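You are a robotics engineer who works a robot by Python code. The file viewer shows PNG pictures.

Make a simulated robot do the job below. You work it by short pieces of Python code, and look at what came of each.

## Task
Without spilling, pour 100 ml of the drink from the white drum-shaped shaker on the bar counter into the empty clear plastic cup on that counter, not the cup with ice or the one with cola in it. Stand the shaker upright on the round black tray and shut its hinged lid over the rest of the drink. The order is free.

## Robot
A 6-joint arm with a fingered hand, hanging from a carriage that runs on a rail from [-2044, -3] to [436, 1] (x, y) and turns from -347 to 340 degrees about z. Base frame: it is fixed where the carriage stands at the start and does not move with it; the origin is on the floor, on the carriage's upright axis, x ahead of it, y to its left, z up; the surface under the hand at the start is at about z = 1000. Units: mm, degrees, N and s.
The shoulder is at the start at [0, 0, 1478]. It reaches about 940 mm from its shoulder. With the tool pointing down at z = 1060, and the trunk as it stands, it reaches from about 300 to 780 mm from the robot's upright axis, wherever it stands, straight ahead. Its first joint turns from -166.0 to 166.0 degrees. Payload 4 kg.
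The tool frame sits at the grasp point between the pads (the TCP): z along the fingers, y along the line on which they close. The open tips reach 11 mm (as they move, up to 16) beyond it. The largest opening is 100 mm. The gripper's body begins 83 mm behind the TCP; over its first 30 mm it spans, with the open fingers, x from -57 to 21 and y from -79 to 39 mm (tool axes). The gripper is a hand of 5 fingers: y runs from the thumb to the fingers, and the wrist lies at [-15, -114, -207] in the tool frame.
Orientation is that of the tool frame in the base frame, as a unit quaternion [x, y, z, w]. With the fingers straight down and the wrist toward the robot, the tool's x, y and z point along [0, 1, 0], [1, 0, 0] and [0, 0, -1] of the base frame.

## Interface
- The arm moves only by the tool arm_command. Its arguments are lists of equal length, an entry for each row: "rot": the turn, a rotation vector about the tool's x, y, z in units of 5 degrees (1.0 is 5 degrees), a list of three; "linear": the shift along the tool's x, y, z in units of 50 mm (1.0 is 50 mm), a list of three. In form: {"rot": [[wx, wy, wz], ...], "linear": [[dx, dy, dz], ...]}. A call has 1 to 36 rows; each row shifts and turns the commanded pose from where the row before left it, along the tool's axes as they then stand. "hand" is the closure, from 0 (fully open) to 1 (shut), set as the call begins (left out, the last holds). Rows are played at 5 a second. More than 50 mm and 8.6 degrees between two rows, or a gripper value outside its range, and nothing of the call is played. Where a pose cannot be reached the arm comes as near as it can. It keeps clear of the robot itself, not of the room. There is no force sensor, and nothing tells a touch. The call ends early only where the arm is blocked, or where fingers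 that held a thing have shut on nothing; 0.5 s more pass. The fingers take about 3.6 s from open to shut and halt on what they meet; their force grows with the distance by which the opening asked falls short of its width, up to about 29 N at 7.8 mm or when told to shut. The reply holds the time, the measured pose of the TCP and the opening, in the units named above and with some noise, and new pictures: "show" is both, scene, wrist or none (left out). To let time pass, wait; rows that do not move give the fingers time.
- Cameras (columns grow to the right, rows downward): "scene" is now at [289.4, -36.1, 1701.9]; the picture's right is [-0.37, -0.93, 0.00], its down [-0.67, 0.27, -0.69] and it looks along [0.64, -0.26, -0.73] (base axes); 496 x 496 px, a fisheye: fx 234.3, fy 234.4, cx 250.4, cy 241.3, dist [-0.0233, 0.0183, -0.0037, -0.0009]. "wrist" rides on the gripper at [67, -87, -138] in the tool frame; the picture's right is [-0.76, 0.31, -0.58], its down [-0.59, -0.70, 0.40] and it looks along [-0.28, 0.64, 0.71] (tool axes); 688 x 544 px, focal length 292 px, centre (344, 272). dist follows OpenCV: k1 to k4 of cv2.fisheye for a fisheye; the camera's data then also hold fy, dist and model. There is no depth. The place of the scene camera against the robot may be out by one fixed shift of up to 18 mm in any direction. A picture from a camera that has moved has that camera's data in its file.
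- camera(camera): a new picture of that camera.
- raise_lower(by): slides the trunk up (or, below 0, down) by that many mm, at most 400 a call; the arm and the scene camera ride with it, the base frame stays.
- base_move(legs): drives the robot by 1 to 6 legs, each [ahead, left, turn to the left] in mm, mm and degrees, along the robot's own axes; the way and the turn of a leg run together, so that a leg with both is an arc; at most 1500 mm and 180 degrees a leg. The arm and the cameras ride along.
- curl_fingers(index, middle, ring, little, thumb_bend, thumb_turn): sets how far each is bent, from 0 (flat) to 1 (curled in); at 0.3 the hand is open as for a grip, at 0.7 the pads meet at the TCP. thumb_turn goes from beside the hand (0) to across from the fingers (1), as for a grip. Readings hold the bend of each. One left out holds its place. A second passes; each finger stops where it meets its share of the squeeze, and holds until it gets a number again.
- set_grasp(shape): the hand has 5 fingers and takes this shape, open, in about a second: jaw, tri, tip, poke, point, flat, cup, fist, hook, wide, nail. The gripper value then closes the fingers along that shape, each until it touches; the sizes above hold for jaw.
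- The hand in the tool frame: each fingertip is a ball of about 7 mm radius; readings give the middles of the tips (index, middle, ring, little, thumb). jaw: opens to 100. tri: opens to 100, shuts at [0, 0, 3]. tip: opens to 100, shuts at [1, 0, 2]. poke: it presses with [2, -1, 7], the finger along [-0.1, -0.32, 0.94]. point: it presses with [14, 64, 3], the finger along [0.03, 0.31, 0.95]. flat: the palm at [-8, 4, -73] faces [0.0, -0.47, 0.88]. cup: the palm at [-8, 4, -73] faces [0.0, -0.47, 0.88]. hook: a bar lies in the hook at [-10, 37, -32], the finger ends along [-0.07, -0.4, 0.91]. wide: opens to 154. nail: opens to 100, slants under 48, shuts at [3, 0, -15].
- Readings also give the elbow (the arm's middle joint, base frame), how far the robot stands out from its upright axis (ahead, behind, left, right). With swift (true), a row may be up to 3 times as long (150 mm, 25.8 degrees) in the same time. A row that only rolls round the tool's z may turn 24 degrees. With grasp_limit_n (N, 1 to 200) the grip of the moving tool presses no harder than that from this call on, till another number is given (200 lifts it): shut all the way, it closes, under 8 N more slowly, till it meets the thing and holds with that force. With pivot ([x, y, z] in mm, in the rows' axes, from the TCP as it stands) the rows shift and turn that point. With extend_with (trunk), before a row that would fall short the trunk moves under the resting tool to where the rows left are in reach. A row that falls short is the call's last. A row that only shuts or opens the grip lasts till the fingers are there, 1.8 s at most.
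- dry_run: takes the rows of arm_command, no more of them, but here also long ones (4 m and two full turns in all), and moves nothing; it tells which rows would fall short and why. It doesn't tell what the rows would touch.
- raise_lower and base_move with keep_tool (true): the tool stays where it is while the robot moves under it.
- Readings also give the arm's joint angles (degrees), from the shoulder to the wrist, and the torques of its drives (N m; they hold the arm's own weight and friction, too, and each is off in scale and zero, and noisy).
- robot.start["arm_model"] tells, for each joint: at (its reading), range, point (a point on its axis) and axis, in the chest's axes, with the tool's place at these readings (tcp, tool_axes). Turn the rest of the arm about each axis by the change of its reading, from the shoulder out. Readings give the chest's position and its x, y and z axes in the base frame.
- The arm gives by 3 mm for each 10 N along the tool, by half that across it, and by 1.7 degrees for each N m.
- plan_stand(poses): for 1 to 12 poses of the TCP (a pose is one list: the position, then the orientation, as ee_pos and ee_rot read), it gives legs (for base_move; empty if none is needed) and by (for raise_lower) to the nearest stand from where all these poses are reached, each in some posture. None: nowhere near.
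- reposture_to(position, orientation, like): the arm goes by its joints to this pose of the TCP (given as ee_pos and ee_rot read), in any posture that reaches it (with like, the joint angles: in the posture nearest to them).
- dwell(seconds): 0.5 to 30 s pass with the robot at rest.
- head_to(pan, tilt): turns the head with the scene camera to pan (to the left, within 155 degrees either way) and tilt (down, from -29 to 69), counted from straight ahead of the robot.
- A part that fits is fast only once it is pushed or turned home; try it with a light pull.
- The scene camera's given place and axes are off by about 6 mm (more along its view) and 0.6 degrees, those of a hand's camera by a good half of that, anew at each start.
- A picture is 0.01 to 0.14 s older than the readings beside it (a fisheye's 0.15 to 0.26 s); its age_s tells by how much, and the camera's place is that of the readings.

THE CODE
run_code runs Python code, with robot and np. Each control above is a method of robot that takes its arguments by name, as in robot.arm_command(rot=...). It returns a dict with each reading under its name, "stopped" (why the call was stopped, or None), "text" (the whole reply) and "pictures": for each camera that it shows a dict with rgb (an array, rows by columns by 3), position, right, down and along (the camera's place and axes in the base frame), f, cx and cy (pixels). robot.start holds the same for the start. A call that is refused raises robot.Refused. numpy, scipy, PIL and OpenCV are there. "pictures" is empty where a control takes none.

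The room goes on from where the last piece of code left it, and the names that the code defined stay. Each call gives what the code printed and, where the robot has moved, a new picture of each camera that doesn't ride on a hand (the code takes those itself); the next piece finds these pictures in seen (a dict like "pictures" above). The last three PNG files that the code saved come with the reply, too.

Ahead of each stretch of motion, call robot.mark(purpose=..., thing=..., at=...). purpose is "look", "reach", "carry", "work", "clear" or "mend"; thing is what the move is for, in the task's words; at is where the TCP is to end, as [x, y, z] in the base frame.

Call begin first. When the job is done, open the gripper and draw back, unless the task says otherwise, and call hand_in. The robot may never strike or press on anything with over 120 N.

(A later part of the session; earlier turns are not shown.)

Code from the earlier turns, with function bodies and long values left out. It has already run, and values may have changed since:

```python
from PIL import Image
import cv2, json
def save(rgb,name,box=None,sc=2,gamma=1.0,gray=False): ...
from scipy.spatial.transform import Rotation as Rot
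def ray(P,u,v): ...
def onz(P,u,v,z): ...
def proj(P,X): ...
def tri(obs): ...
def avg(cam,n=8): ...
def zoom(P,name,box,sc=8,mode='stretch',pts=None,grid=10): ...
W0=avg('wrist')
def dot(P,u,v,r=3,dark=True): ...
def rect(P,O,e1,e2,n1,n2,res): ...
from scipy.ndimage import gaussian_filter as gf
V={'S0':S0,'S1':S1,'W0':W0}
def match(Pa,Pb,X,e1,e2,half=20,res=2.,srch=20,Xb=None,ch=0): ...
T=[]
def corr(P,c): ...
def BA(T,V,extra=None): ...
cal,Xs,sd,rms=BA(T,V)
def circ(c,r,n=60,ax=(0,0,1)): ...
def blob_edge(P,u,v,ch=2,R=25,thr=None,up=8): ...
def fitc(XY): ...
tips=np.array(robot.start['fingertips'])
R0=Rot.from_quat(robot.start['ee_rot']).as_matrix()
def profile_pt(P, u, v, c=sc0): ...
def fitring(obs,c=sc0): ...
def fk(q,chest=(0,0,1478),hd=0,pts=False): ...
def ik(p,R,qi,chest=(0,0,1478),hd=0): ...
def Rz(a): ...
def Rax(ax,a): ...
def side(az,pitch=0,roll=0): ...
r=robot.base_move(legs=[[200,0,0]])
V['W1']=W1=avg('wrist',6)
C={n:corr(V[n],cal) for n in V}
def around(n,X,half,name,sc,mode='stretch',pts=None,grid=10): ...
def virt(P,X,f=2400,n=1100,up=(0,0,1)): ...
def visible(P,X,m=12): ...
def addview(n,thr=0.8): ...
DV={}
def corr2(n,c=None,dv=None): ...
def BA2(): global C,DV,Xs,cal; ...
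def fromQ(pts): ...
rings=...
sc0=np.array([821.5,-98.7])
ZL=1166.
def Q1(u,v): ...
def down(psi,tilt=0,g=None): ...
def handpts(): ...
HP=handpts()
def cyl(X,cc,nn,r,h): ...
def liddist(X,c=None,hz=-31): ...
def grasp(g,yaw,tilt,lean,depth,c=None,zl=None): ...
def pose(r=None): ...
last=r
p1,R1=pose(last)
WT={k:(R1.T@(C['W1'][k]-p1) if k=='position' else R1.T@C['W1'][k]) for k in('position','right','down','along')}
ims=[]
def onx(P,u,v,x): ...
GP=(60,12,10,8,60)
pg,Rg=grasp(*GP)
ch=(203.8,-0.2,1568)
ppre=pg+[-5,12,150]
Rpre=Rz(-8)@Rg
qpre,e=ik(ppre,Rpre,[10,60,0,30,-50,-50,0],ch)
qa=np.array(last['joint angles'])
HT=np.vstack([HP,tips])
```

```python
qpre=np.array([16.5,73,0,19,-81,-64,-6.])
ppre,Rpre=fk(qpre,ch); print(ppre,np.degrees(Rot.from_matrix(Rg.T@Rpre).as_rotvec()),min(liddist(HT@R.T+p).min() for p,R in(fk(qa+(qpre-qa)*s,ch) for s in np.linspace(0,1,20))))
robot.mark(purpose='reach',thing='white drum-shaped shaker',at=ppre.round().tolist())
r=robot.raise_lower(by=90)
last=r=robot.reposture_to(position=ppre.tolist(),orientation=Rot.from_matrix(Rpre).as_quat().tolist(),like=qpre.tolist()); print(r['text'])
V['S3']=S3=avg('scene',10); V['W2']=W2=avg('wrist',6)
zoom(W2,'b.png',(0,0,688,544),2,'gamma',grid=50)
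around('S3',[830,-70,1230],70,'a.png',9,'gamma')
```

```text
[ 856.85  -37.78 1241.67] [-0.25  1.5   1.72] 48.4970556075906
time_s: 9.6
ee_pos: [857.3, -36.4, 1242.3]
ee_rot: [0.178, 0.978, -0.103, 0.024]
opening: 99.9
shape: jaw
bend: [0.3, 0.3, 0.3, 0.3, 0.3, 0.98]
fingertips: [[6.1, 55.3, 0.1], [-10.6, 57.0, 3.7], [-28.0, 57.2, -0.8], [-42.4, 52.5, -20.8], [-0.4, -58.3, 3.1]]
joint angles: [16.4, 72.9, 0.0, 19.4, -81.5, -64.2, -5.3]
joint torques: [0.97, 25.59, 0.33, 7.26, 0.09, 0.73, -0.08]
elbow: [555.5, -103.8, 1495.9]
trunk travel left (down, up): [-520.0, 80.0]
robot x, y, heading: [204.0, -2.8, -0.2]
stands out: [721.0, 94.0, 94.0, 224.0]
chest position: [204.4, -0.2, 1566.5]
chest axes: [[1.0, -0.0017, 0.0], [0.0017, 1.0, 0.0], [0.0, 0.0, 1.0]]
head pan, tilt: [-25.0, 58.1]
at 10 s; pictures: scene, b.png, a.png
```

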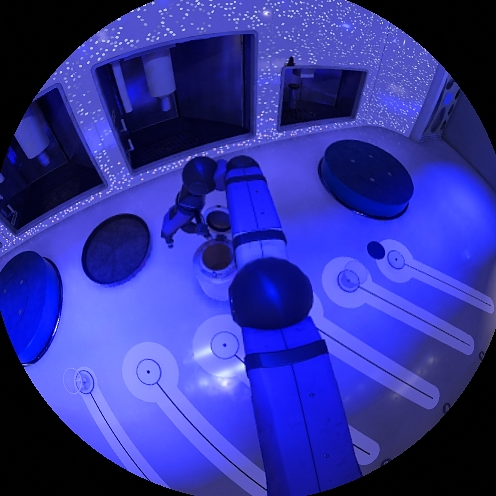

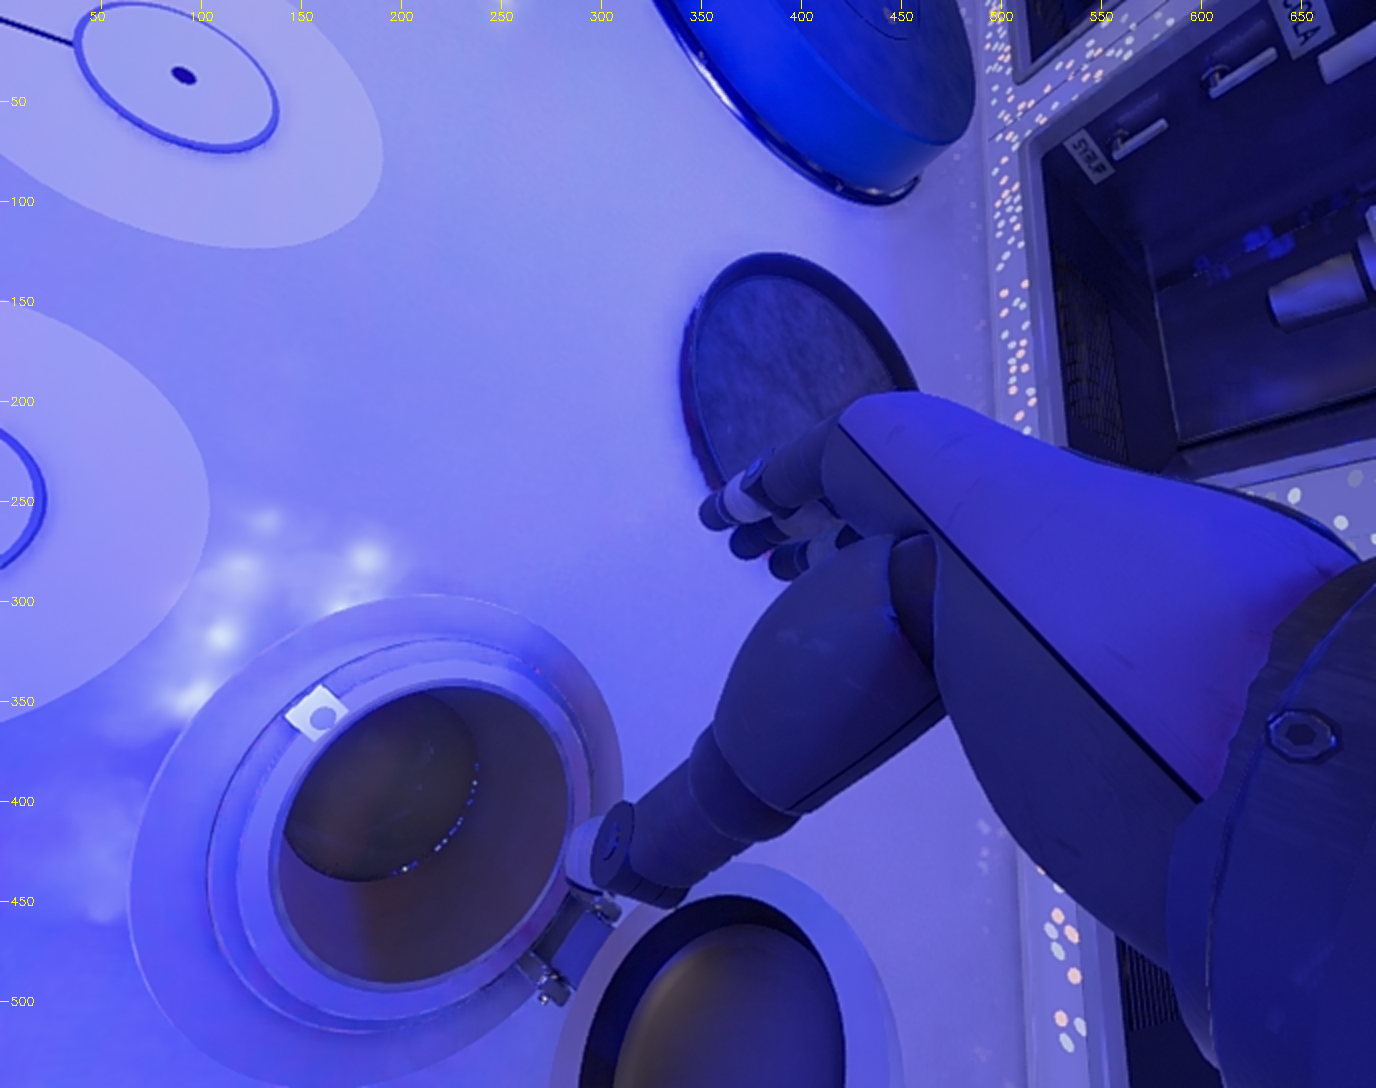

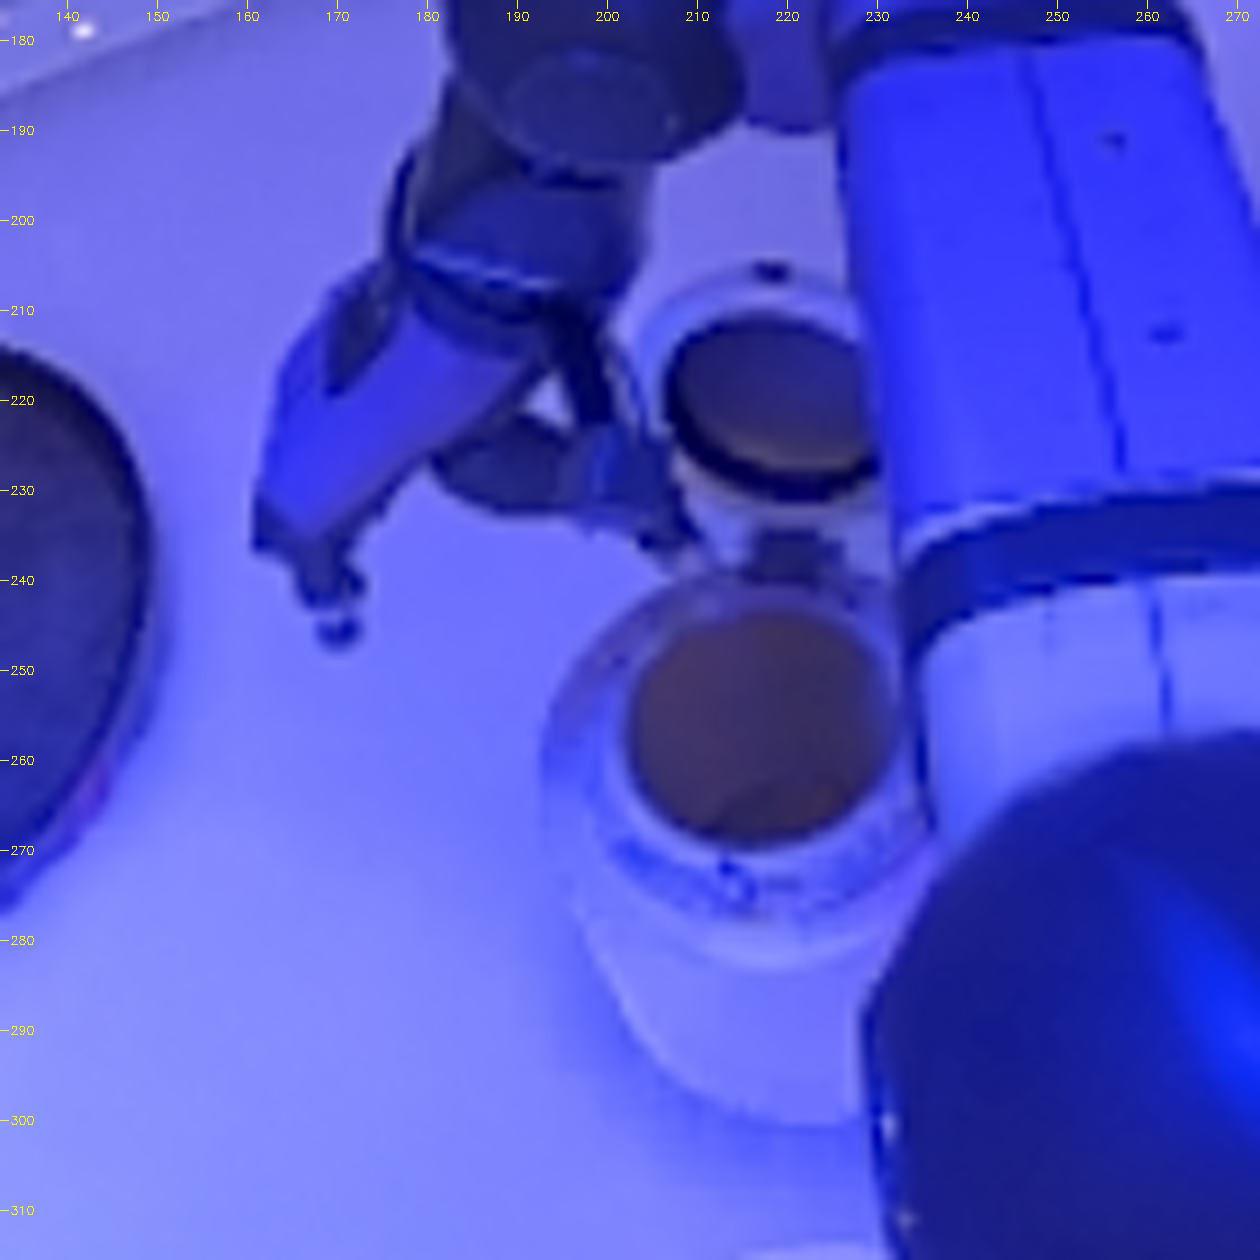

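```python
T.append(('c',{'W0':np.array(dot(W0,135.5,385,8)),'W2':np.array(dot(W2,91.5,37.5,10)),'S3':np.array(dot(S3,148,372))})); Xs=np.vstack([Xs,[608,261,1005]])
T.append(('p',{'S0':np.array([206,193.4]),'S1':np.array([421.7,235.5]),'S2':np.array([214.5,181.8]),'W1':np.array([517.5,449.7]),'S3':np.array(dot(S3,218.3,205.8))})); Xs=np.vstack([Xs,[895,-144,1288]])
addview('S3');addview('W2');BA2();print(Xs[-2:])
ZC=1000+cal[15]
im=rect(C['W2'],[821.5+110,-98.7+110,1166],[0,-1,0],[-1,0,0],1100,1100,.2); zoom(dict(rgb=np.clip(im,0,255)),'a.png',(0,0,1100,1100),1,'gamma',grid=50)
p2,R2=pose(last)
ims=[]
for n in('S3','W2'):
    im=np.clip(rect(C[n],p2+R2@[0,80,-130],-R2[:,1],R2[:,2],720,640,.25),0,255); im=np.ascontiguousarray((255*(im/255)**.6).astype(np.uint8))
    for y in range(-100,81,20):
        for z in range(-120,30,20): cv2.circle(im,((80-y)*4,(z+130)*4),2,(255,255,0),-1)
        cv2.putText(im,str(y),((80-y)*4-10,14),0,.4,(255,255,0))
    for z in range(-120,30,20): cv2.putText(im,str(z),(4,(z+130)*4+4),0,.4,(255,255,0))
    ims.append(im)
Image.fromarray(np.hstack(ims)).save('b.png')
print('scene cam in tool',R2.T@(C['S3']['position']-p2))
```

```text
S3 tracks 22
W2 tracks 3
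cal [ 1.86 -0.15  6.89  0.63  0.3   0.17  5.02 -7.05 -7.89 -0.26  0.42  0.82 -0.   -0.12  0.19  4.42] 
sd [1.17 2.66 3.28 0.07 0.1  0.13 2.84 2.41 4.34 1.36 1.51 2.62 0.12 0.1  0.13 2.64] rms 0.31686200218477845 1.5826880376033277
[[ 605.25  -13.1  1004.27]
 [ 606.35 -264.53 1004.54]
 [ 610.27 -509.69 1004.45]
 [ 635.98  541.69 1004.43]]
[[ 608.67  262.63 1004.47]
 [ 895.28 -145.94 1288.68]]
scene cam in tool [ 301.4  -239.49 -507.91]
at 10 s; pictures: a.png, b.png
```

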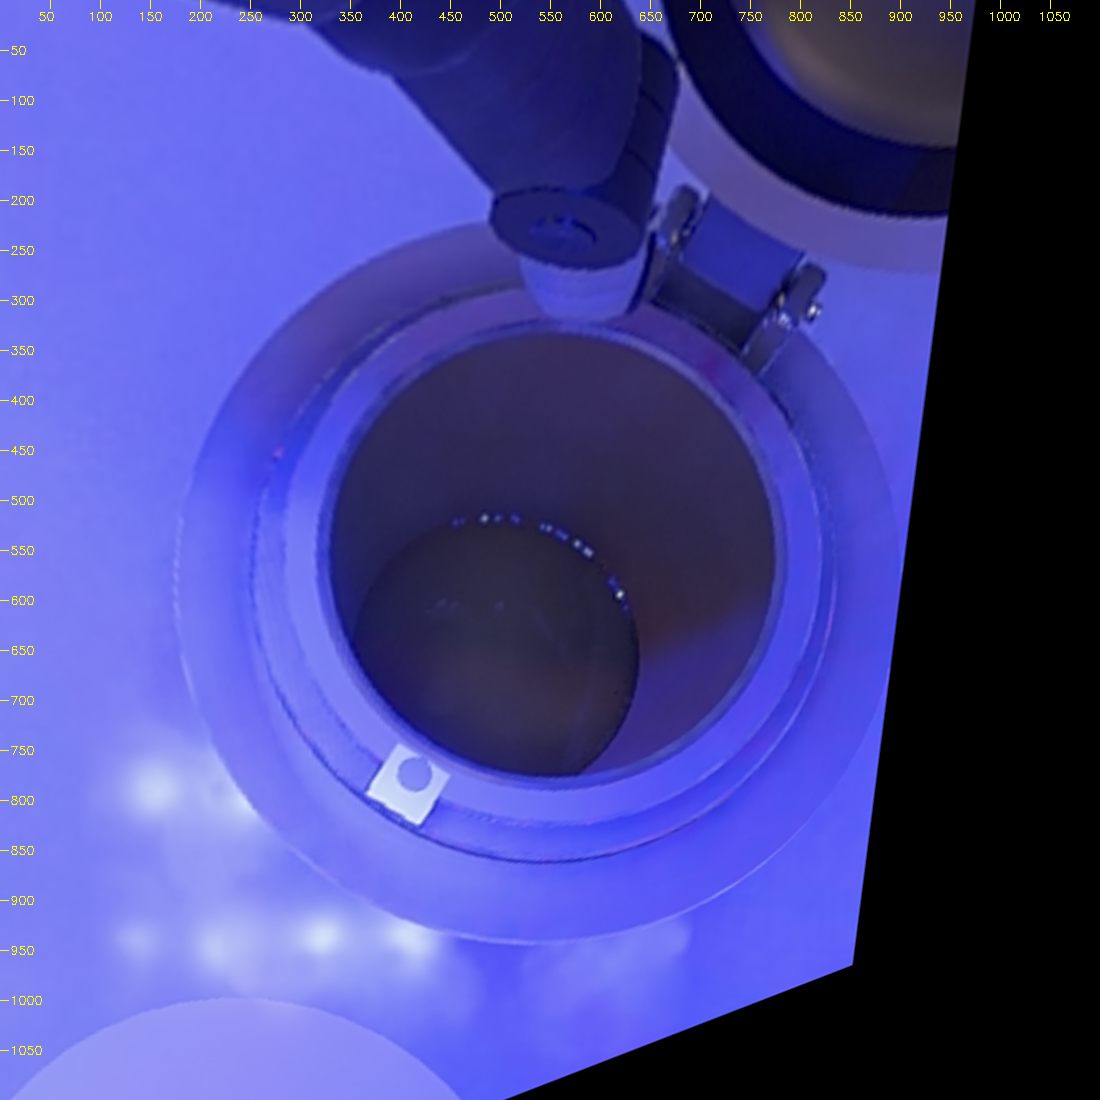

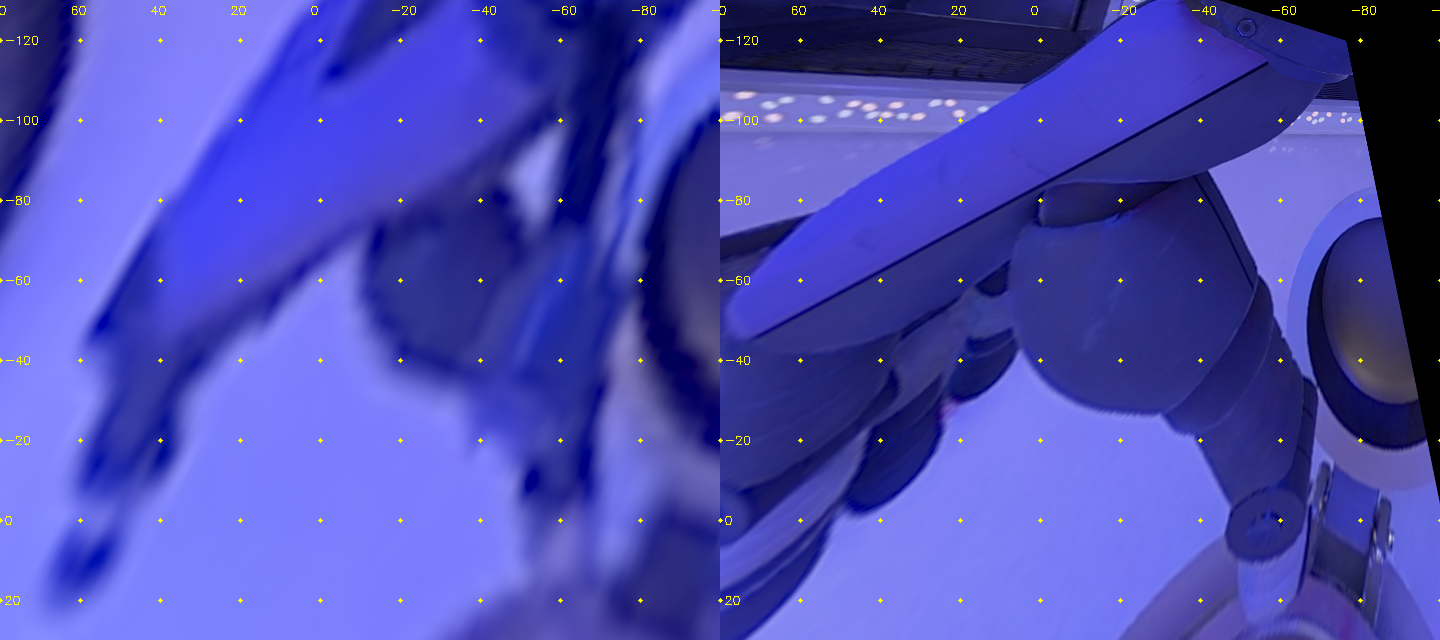

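```python
from scipy.ndimage import map_coordinates as mc
def sample(P,X,w):
    uv=proj(P,X); g=np.array(P['rgb'],float)@np.array(w,float); return mc(g,[uv[:,1],uv[:,0]],order=3,mode='nearest')
def edge_ring(P,c,r,angs,rng=3,w=(1,1,1),sign=1,Rm=np.eye(3),sm=3,step=0.1):
    out=[];st=[];rr=np.arange(r-rng,r+rng,step); g=np.array(P['rgb'],float)@np.array(w,float)
    from scipy.ndimage import spline_filter; g=spline_filter(g)
    for a in angs:
        s=0
        for da in(-1.5,0,1.5):
            d=Rm@(Rz(a+da)@[1,0,0]); uv=proj(P,np.array(c)+np.outer(rr,d)); s=s+mc(g,[uv[:,1],uv[:,0]],order=3,prefilter=False,mode='nearest')
        ds=sign*np.gradient(gf(s,sm)); i=ds[3:-3].argmax()+3; out.append(np.array(c)+rr[i]*(Rm@(Rz(a)@[1,0,0]))); st.append(ds[i])
    return np.array(out),np.array(st)
def rfit(E):
    m=np.ones(len(E),bool)
    for _ in range(6):
        f=fitc(E[m]); d=np.abs(np.hypot(E[:,0]-f[0],E[:,1]-f[1])-f[2]); m=d<max(2.5*np.median(d),0.15)
    return f,m
P=C['W2']
E,st=edge_ring(P,[820.5,-99.3,1166],44.4,range(0,360,5),1.5); fm,m=rfit(E); print('mouth',fm,m.sum())
E,st=edge_ring(P,[931.5-661*.2,11.3-497*.2,1166],28.6,range(-140,80,4),2.,w=(0,0,1)); fl,m=rfit(E); print('liq',fl,m.sum())
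cam=P['position']; print(cam)
k=(fm[:2]-cam[:2])@(fl[:2]-cam[:2])/np.sum((fl[:2]-cam[:2])**2); print('k',k,'z',cam[2]-(cam[2]-1166)*k,'r',fl[2]*k, cam[:2]+k*(fl[:2]-cam[:2]))
uvl=proj(P,E[m])
e3=[(213,266.3),(216,263.3),(220,261.7),(225,261.5)]
for z in(1040,1050,1060,1070): print(z,fitc(np.array([onz(P,*x,z) for x in uvl])),[round(np.linalg.norm(onz(C['S3'],*x,z)[:2]-fm[:2]),1) for x in e3],round(np.linalg.norm(onz(C['S2'],216.5,249.5,z)[:2]-fm[:2]),1))
uv=fromQ(rings['neck_out'])
for z in(1164,1166,1168): print(z,fitc(np.array([onz(C['W1'],*x,z) for x in uv])))
E,st=edge_ring(P,[931.5-580*.2,11.3-538*.2,1166],73,list(range(20,250,4)),2.,sign=-1); fo,m=rfit(E); k=(fm[:2]-cam[:2])@(fo[:2]-cam[:2])/np.sum((fo[:2]-cam[:2])**2); print('outer',fo,m.sum(),cam[2]-(cam[2]-1166)*k,fo[2]*k)
sc0=fm[:2]
hz=np.degrees(np.arctan2(-(99.3-(-11.3+409*.2))*-1*-1,1)) 
catch=np.array([931.5-783*.2,11.3-409*.2]); print('catch az',np.degrees(np.arctan2(*(catch-sc0)[::-1])))
for par in((60,12,2,8,56),(62,12,3,8,56),(62,10,3,10,56),(65,12,3,8,56)):
    p,R=grasp(*par); print(par,p,'clear',round(min(liddist(HP@R.T+p+[0,0,dz],hz=-32).min() for dz in range(0,200,10))),[str(q[[3,4]].round())+'%.0f'%e for q,e in(ik(p+[0,0,dz],R,qpre,(204,0,1567)) for dz in(0,40,80,120))])
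```

```text
mouth [820.63 -99.04  44.61   0.05] 72
liq [798.85 -86.97  28.8    0.37] 51
[ 762.49  -67.31 1386.74]
k 1.6023737668683384 z 1033.0296262748484 r 46.144744724861084 [820.75 -98.82]
1040 [819.57 -98.19  45.24   0.58] [np.float64(44.4), np.float64(48.3), np.float64(50.2), np.float64(51.3)] 47.4
1050 [817.93 -97.3   43.93   0.56] [np.float64(39.7), np.float64(43.0), np.float64(44.8), np.float64(46.4)] 41.3
1060 [816.28 -96.41  42.63   0.55] [np.float64(35.2), np.float64(37.7), np.float64(39.4), np.float64(41.7)] 35.2
1070 [814.64 -95.52  41.32   0.53] [np.float64(30.9), np.float64(32.5), np.float64(34.1), np.float64(37.1)] 29.1
1164 [ 820.69 -102.12   54.38    0.24]
1166 [ 820.3  -100.1    54.06    0.23]
1168 [819.91 -98.08  53.75   0.23]
outer [816.16 -96.37  73.52   0.3 ] 46 1147.2017193043193 79.78606847096135
catch az 148.0349603659069
(60, 12, 2, 8, 56) [ 846.11  -42.65 1113.25] clear 15 ['[ 20. -67.]0', '[ 25. -76.]0', '[ 28. -84.]0', '[ 20. -84.]10']
(62, 12, 3, 8, 56) [ 844.21  -41.77 1112.79] clear 17 ['[ 17. -66.]0', '[ 23. -75.]0', '[ 26. -83.]0', '[ 19. -84.]8']
(62, 10, 3, 10, 56) [ 845.02  -42.   1112.73] clear 21 ['[ 29. -69.]0', '[ 33. -78.]0', '[ 32. -84.]4', '[ 24. -84.]15']
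(65, 12, 3, 8, 56) [ 841.19  -40.61 1112.79] clear 18 ['[ 12. -65.]0', '[ 19. -75.]0', '[ 22. -83.]0', '[ 15. -84.]7']
at 10 s; pictures: none, as the robot has not moved
```

```python
def rows(poses,start=None):
    p,R=start if start is not None else cmd; rot=[];lin=[]
    for p2,R2 in poses:
        lin.append((R.T@(p2-p)/50).tolist()); rot.append((np.degrees(Rot.from_matrix(R.T@R2).as_rotvec())/5).tolist()); p,R=p2,R2
    return dict(rot=rot,linear=lin)
def ease(n): t=np.arange(1,n+1)/n; return t*t*(3-2*t)
def slerp(Ra,Rb,s): return Ra@Rot.from_rotvec(Rot.from_matrix(Ra.T@Rb).as_rotvec()*s).as_matrix()
def line(p,R,n,start=None):
    pa,Ra=start if start is not None else cmd; return [(pa+(np.array(p)-pa)*s,slerp(Ra,R,s)) for s in ease(n)]
def brief(r):
    print({k:r.get(k) for k in('stopped','time_s','ee_pos','opening','bend','joint angles','joint torques','elbow','chest position')})
def go(poses,**kw):
    global cmd,last
    last=r=robot.arm_command(**rows(poses),**kw); p,R=pose(r); cmd=poses[-1]
    brief(r); print('err',p-cmd[0],np.degrees(Rot.from_matrix(R@cmd[1].T).as_rotvec()))
    ex=[l for l in r['text'].split('\n') if l.split(':')[0] not in robot.start]
    if ex: print(ex)
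    if r['stopped']: cmd=(p,R)
    return r
def chest(): return last['chest position'],np.degrees(np.arctan2(last['chest axes'][0][1],last['chest axes'][0][0]))
def check(poses,q=None,c=None,every=1):
    q=np.array(last['joint angles']) if q is None else q; c=c or chest(); worst=0
    for i,(p,R) in enumerate(poses):
        q,e=ik(p,R,q,*c); worst=max(worst,e)
        if every and(i%every==0 or i==len(poses)-1): print(i,p.round(),q.round(),round(e,1),'elbow',fk(q,*c,pts=True)[2][2].round())
    return worst,q
cmd=pose(last)
G=62; gdir=Rz(G)@[1,0,0]
pg,Rg=grasp(G,12,3,8,56); pg=pg-4*gdir
path=[]
for s in ease(13):
    a=min(1,s/0.55); a=a*a*(3-2*a); b=min(1,s/0.75)
    p=cmd[0]+(pg-cmd[0])*[a,a,s]; path.append((p,slerp(cmd[1],Rg,b)))
w,_=check(path,every=2); print(w,min(liddist(HP@R.T+p,hz=-32).min() for p,R in path))
d=robot.dry_run(**rows(path)); print(d['text'])
```

```text
0 [ 857.  -36. 1240.] [ 16.  73.   0.  20. -82. -64.  -5.] 0.0 elbow [ 555. -103. 1491.]
2 [ 855.  -38. 1225.] [ 17.  70.   0.  22. -81. -63.  -7.] 0.0 elbow [ 551. -106. 1477.]
4 [ 848.  -42. 1200.] [ 18.  66.   0.  25. -82. -61.  -9.] 0.0 elbow [ 542. -111. 1452.]
6 [ 842.  -45. 1170.] [ 19.  63.   0.  26. -80. -58. -15.] 0.0 elbow [ 533. -115. 1431.]
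8 [ 842.  -45. 1142.] [ 20.  61.   0.  23. -74. -56. -24.] 0.0 elbow [ 528. -116. 1422.]
10 [ 842.  -45. 1121.] [ 19.  61.   0.  20. -69. -55. -29.] 0.0 elbow [ 527. -115. 1418.]
12 [ 842.  -45. 1113.] [ 19.  61.   0.  18. -67. -54. -32.] 0.0 elbow [ 527. -114. 1418.]
6.693540013430372e-12 16.31636888592057
every row is in reach
fingertips at the last pose, as now bent (base frame): [[851.0, 8.0, 1107.0], [869.0, 5.0, 1105.0], [884.0, 1.0, 1111.0], [896.0, -5.0, 1134.0], [826.0, -102.0, 1114.0]]
at 10 s; pictures: scene
```

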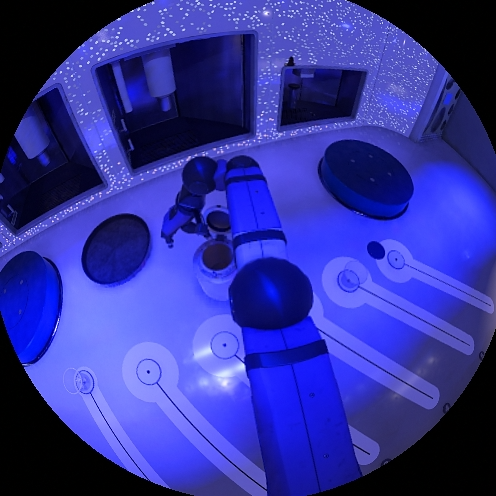

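```python
robot.mark(purpose='reach',thing='white drum-shaped shaker',at=pg.round().tolist())
path=[]
for s in ease(10):
    a=min(1,s/0.66); a=a*a*(3-2*a); b=min(1,s/0.9)
    path.append((cmd[0]+(pg+[0,0,22]-cmd[0])*[a,a,s],slerp(cmd[1],Rg,b)))
r=go(path,hand=0.28); print(r['fingertips'])
V['S4']=S4=avg('scene',8); V['W3']=W3=avg('wrist',10); C={n:corr2(n) for n in V}
zoom(W3,'b.png',(0,0,688,544),2,'gamma',grid=50,pts=proj(C['W3'],np.vstack([circ([*sc0,1166],44.6),circ([*sc0,1046],44.6)])))
around('S4',[830,-70,1190],60,'a.png',9,'gamma')
```

```text
{'stopped': None, 'time_s': 12.0, 'ee_pos': [842.4, -45.2, 1134.7], 'opening': 71.3, 'bend': [0.42, 0.41, 0.41, 0.41, 0.41, 0.99], 'joint angles': [19.6, 61.6, 0.0, 21.0, -71.9, -55.4, -26.0], 'joint torques': [0.54, 24.62, -0.03, 7.22, -0.24, 0.73, -0.02], 'elbow': [528.1, -117.0, 1423.3], 'chest position': [204.3, -0.1, 1566.5]}
err [ 0.06  0.1  -0.09] [ 0.08  0.16 -0.17]
["joints allow a turn about the tool's z of: [60.0, 0.0]"]
[[6.3, 42.8, 2.7], [-10.8, 42.6, 3.6], [-27.4, 43.9, 1.2], [-42.7, 43.8, -16.1], [-0.1, -43.9, 3.2]]
at 12 s; pictures: scene, b.png, a.png
```

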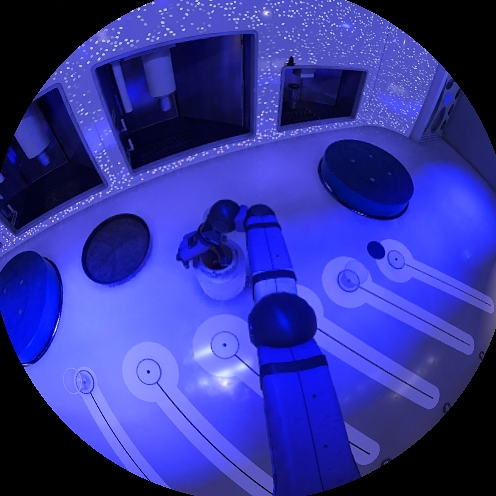

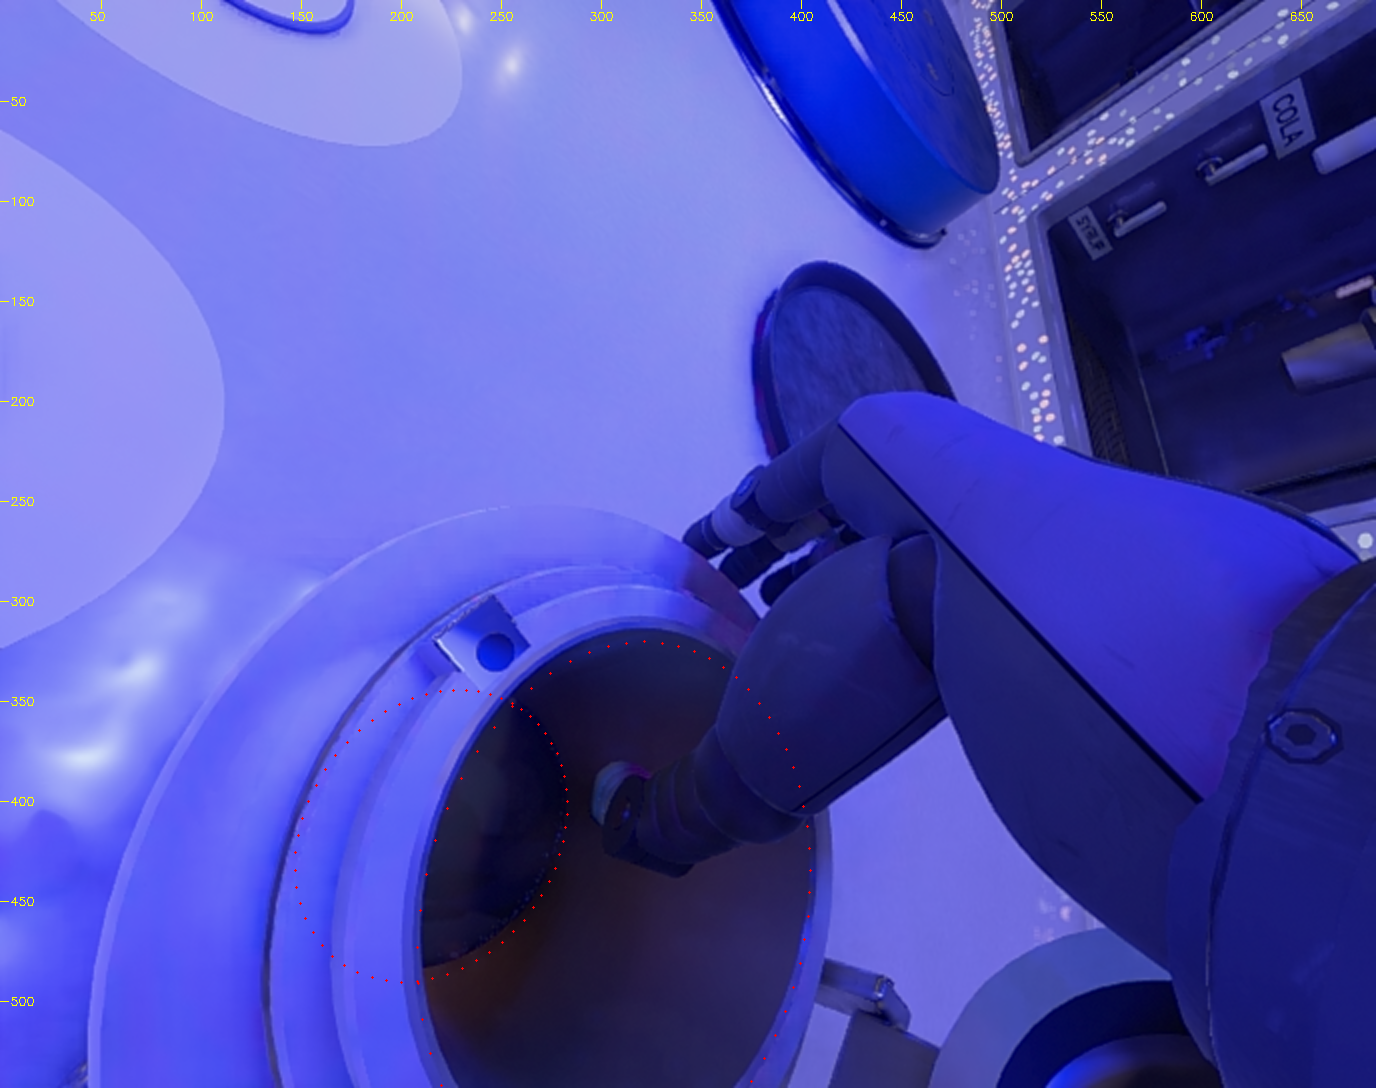

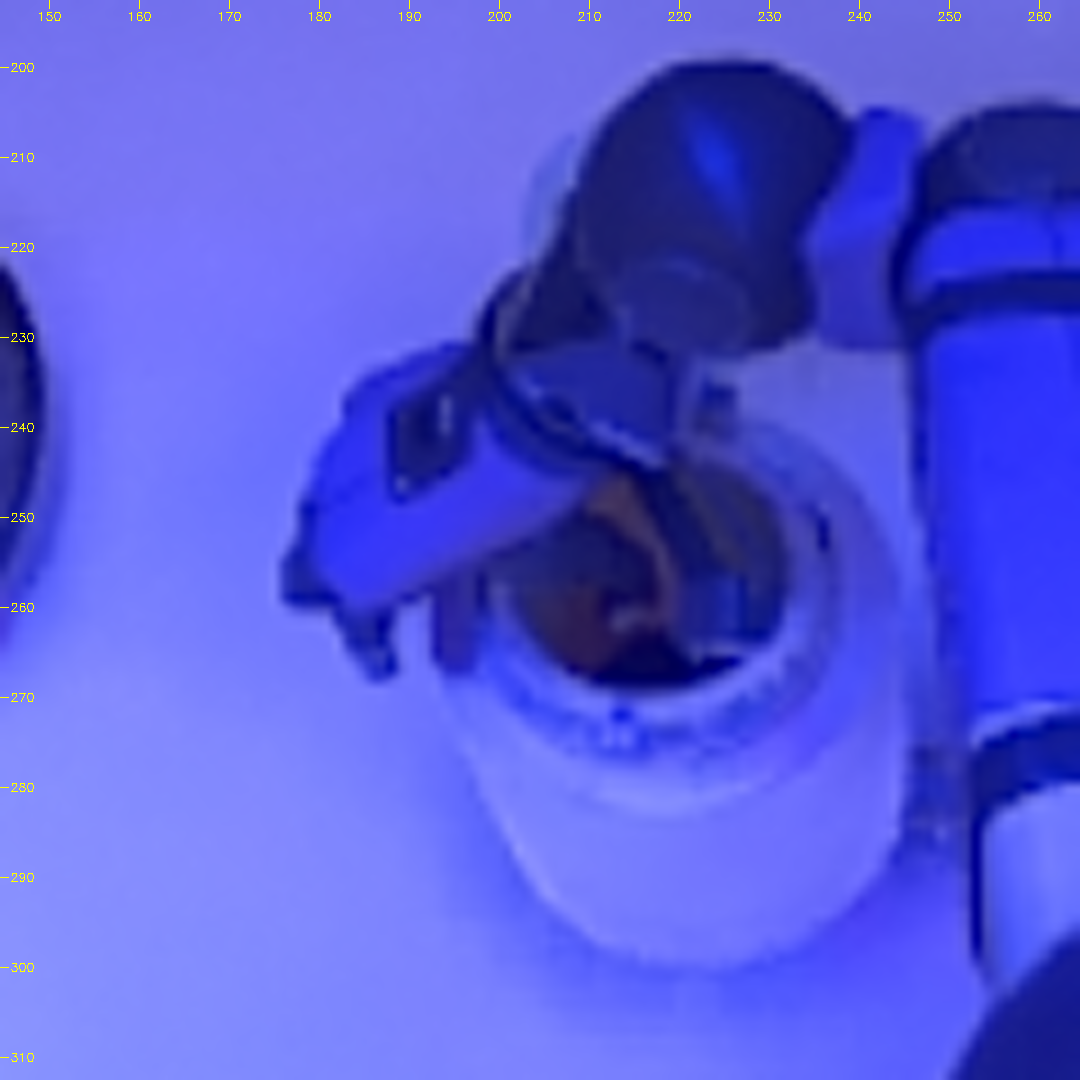

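```python
P=C['W3']
E,st=edge_ring(P,[*sc0,1166],44.6,list(range(70,200,3))+list(range(-60,-10,3)),3.); fm3,m=rfit(E); print('mouth',fm3,m.sum(),P['position'])
a=np.hstack([S3['rgb'][195:310,175:265],S4['rgb'][195:310,175:265],128+3*(S4['rgb']-S3['rgb'])[195:310,175:265]])
zoom(dict(rgb=np.clip(a,0,255)),'a.png',(0,0,270,115),6,None,grid=0)
im=rect(P,[821.5+110,-98.7+110,1166],[0,-1,0],[-1,0,0],1100,1100,.2); zoom(dict(rgb=np.clip(im,0,255)),'b.png',(0,0,1100,1100),1,'gamma',grid=50)
print(DV['W2']); p3,R3=pose(last); print(R3.T@(W3['position']-p3),R2.T@(W2['position']-p2),R1.T@(W1['position']-p1),R0.T@(W0['position']-robot.start['ee_pos']))
```

```text
mouth [820.12 -96.42  44.66   0.09] 49 [ 740.69  -94.23 1268.53]
[ 0.07  0.04 -0.07 -0.01  0.    0.03]
[  67.42  -86.63 -137.55] [  66.31  -89.9  -136.65] [  64.94  -87.88 -136.28] [  64.7   -87.5  -138.49]
at 12 s; pictures: a.png, b.png
```

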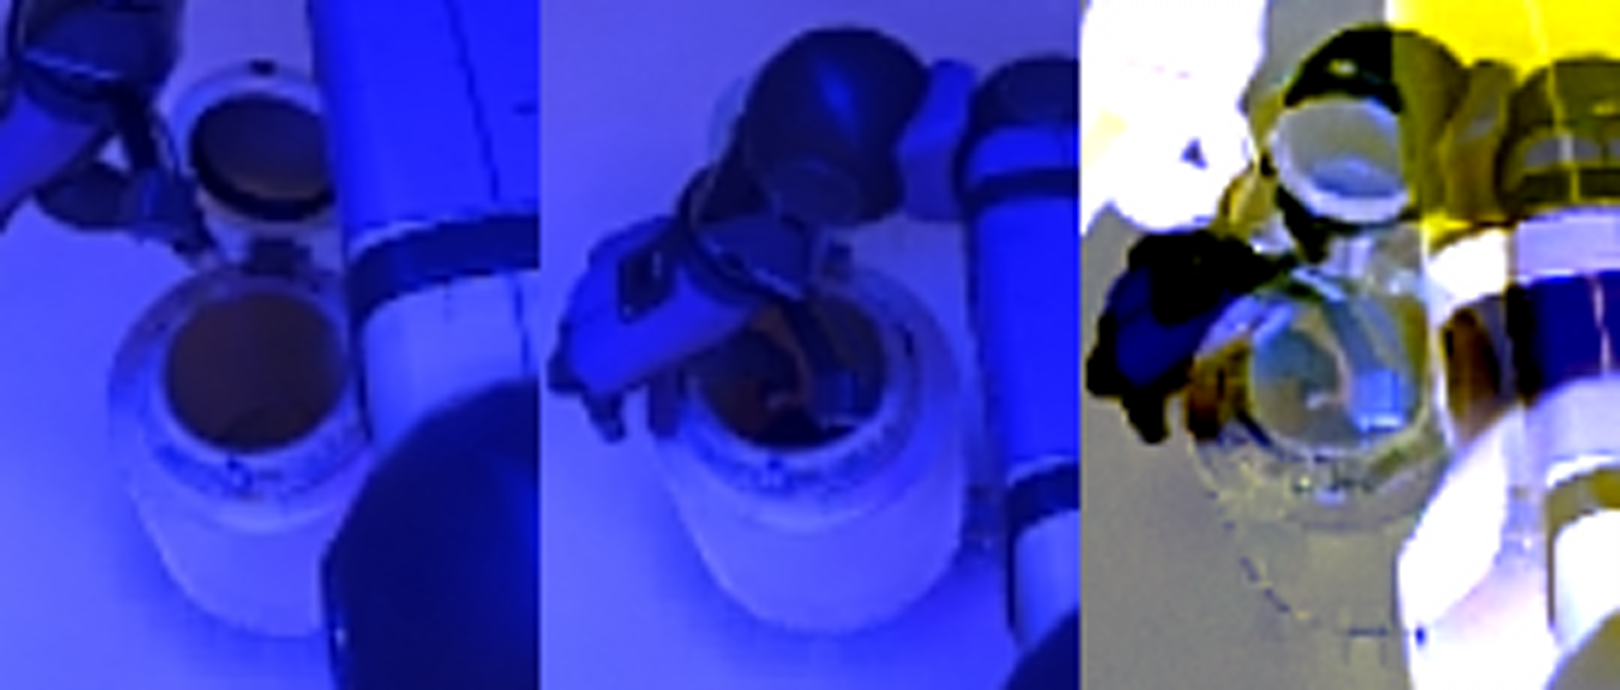

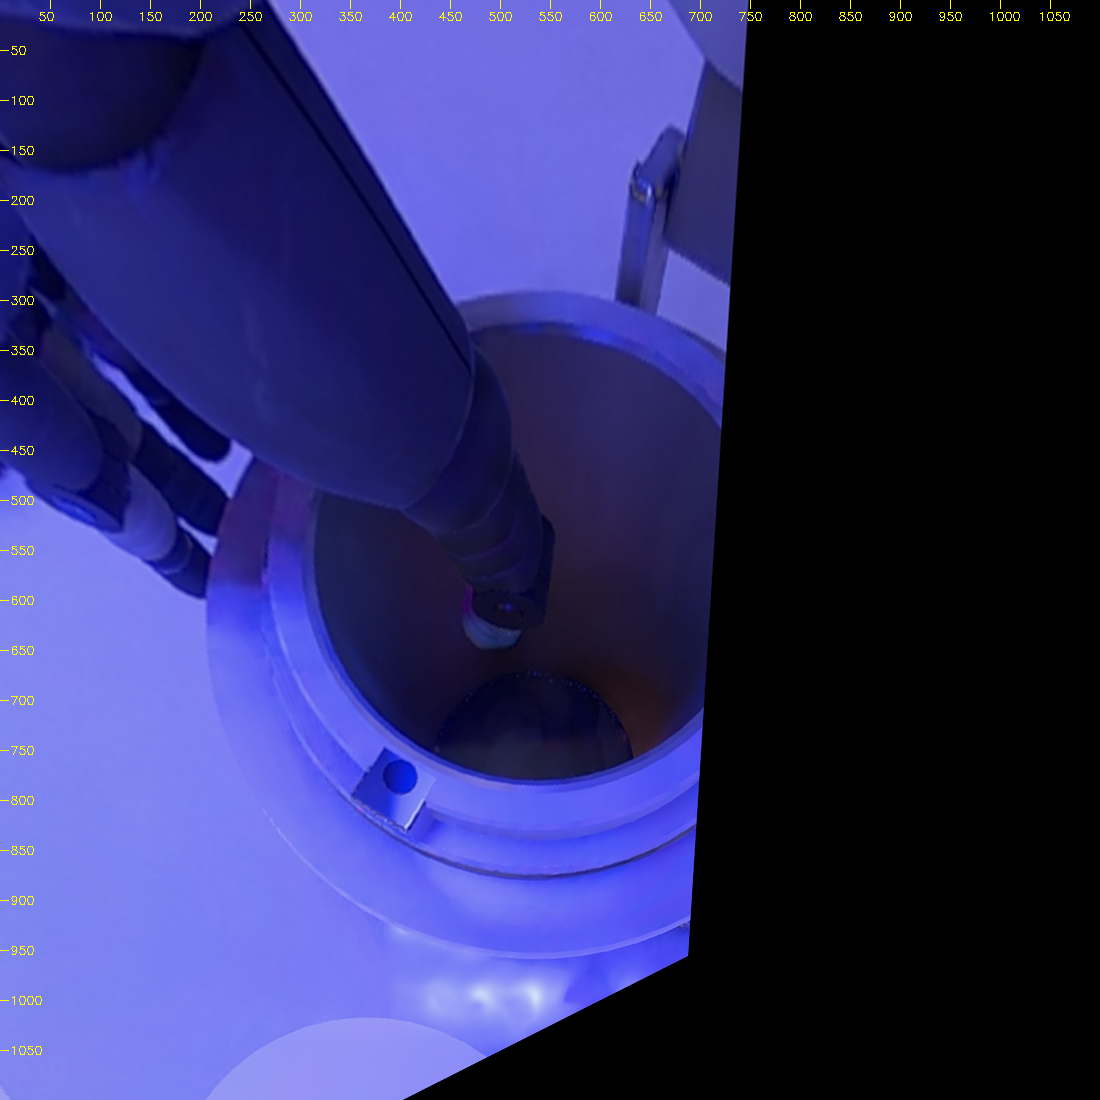

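```python
sc0=np.array([820.3,-96.8])
pg,Rg=grasp(G,12,3,8,56); pg=pg-3.5*gdir
r=go(line(pg,Rg,4))
V['W4']=W4=avg('wrist',12); PO={'W0':(np.array(robot.start['ee_pos']),R0),'W1':(p1,R1),'W2':(p2,R2),'W3':(p3,R3),'W4':pose(last)}
tq0=r['joint torques']
P=corr2('W4'); E,st=edge_ring(P,[*sc0,1166],44.6,list(range(70,200,3))+list(range(-50,-15,3)),3.); f4,m=rfit(E); print('mouth',f4,m.sum())
if not r['stopped'] and np.linalg.norm(pose(r)[0]-pg)<2.5:
    r=go([cmd]*3,hand=1.0); print(r['fingertips'])
    V['W5']=W5=avg('wrist',12);PO['W5']=pose(last)
    zoom(W5,'b.png',(0,0,688,544),2,'gamma',grid=50)
zoom(W4,'a.png',(0,0,688,544),2,'gamma',grid=50)
```

```text
{'stopped': None, 'time_s': 13.2, 'ee_pos': [840.9, -43.2, 1111.0], 'opening': 71.3, 'bend': [0.42, 0.41, 0.41, 0.41, 0.41, 0.99], 'joint angles': [19.2, 60.7, 0.0, 18.3, -66.8, -54.1, -31.8], 'joint torques': [0.34, 24.28, -0.2, 7.43, -0.37, 0.92, -0.02], 'elbow': [528.4, -112.8, 1417.5], 'chest position': [204.3, -0.2, 1566.5]}
err [-1.34 -0.58 -1.79] [-0.04  0.18 -0.18]
["joints allow a turn about the tool's z of: [150.0, 0.0]"]
mouth [821.25 -97.49  44.44   0.04] 39
{'stopped': None, 'time_s': 16.3, 'ee_pos': [840.9, -43.4, 1111.2], 'opening': 30.7, 'bend': [0.55, 0.56, 0.6, 0.59, 0.59, 1.0], 'joint angles': [19.2, 60.7, 0.0, 18.2, -66.8, -54.0, -31.8], 'joint torques': [-1.2, 24.41, 0.1, 7.28, -0.48, 1.04, 0.04], 'elbow': [528.4, -112.8, 1417.5], 'chest position': [204.3, -0.3, 1566.5]}
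err [-1.34 -0.78 -1.59] [ 0.07  0.17 -0.06]
["joints allow a turn about the tool's z of: [150.0, 0.0]"]
[[5.8, 26.6, 3.8], [-10.4, 25.0, 3.6], [-28.6, 19.9, -0.4], [-43.0, 22.4, -10.7], [0.3, -21.3, 1.5]]
at 16 s; pictures: scene, b.png, a.png
```

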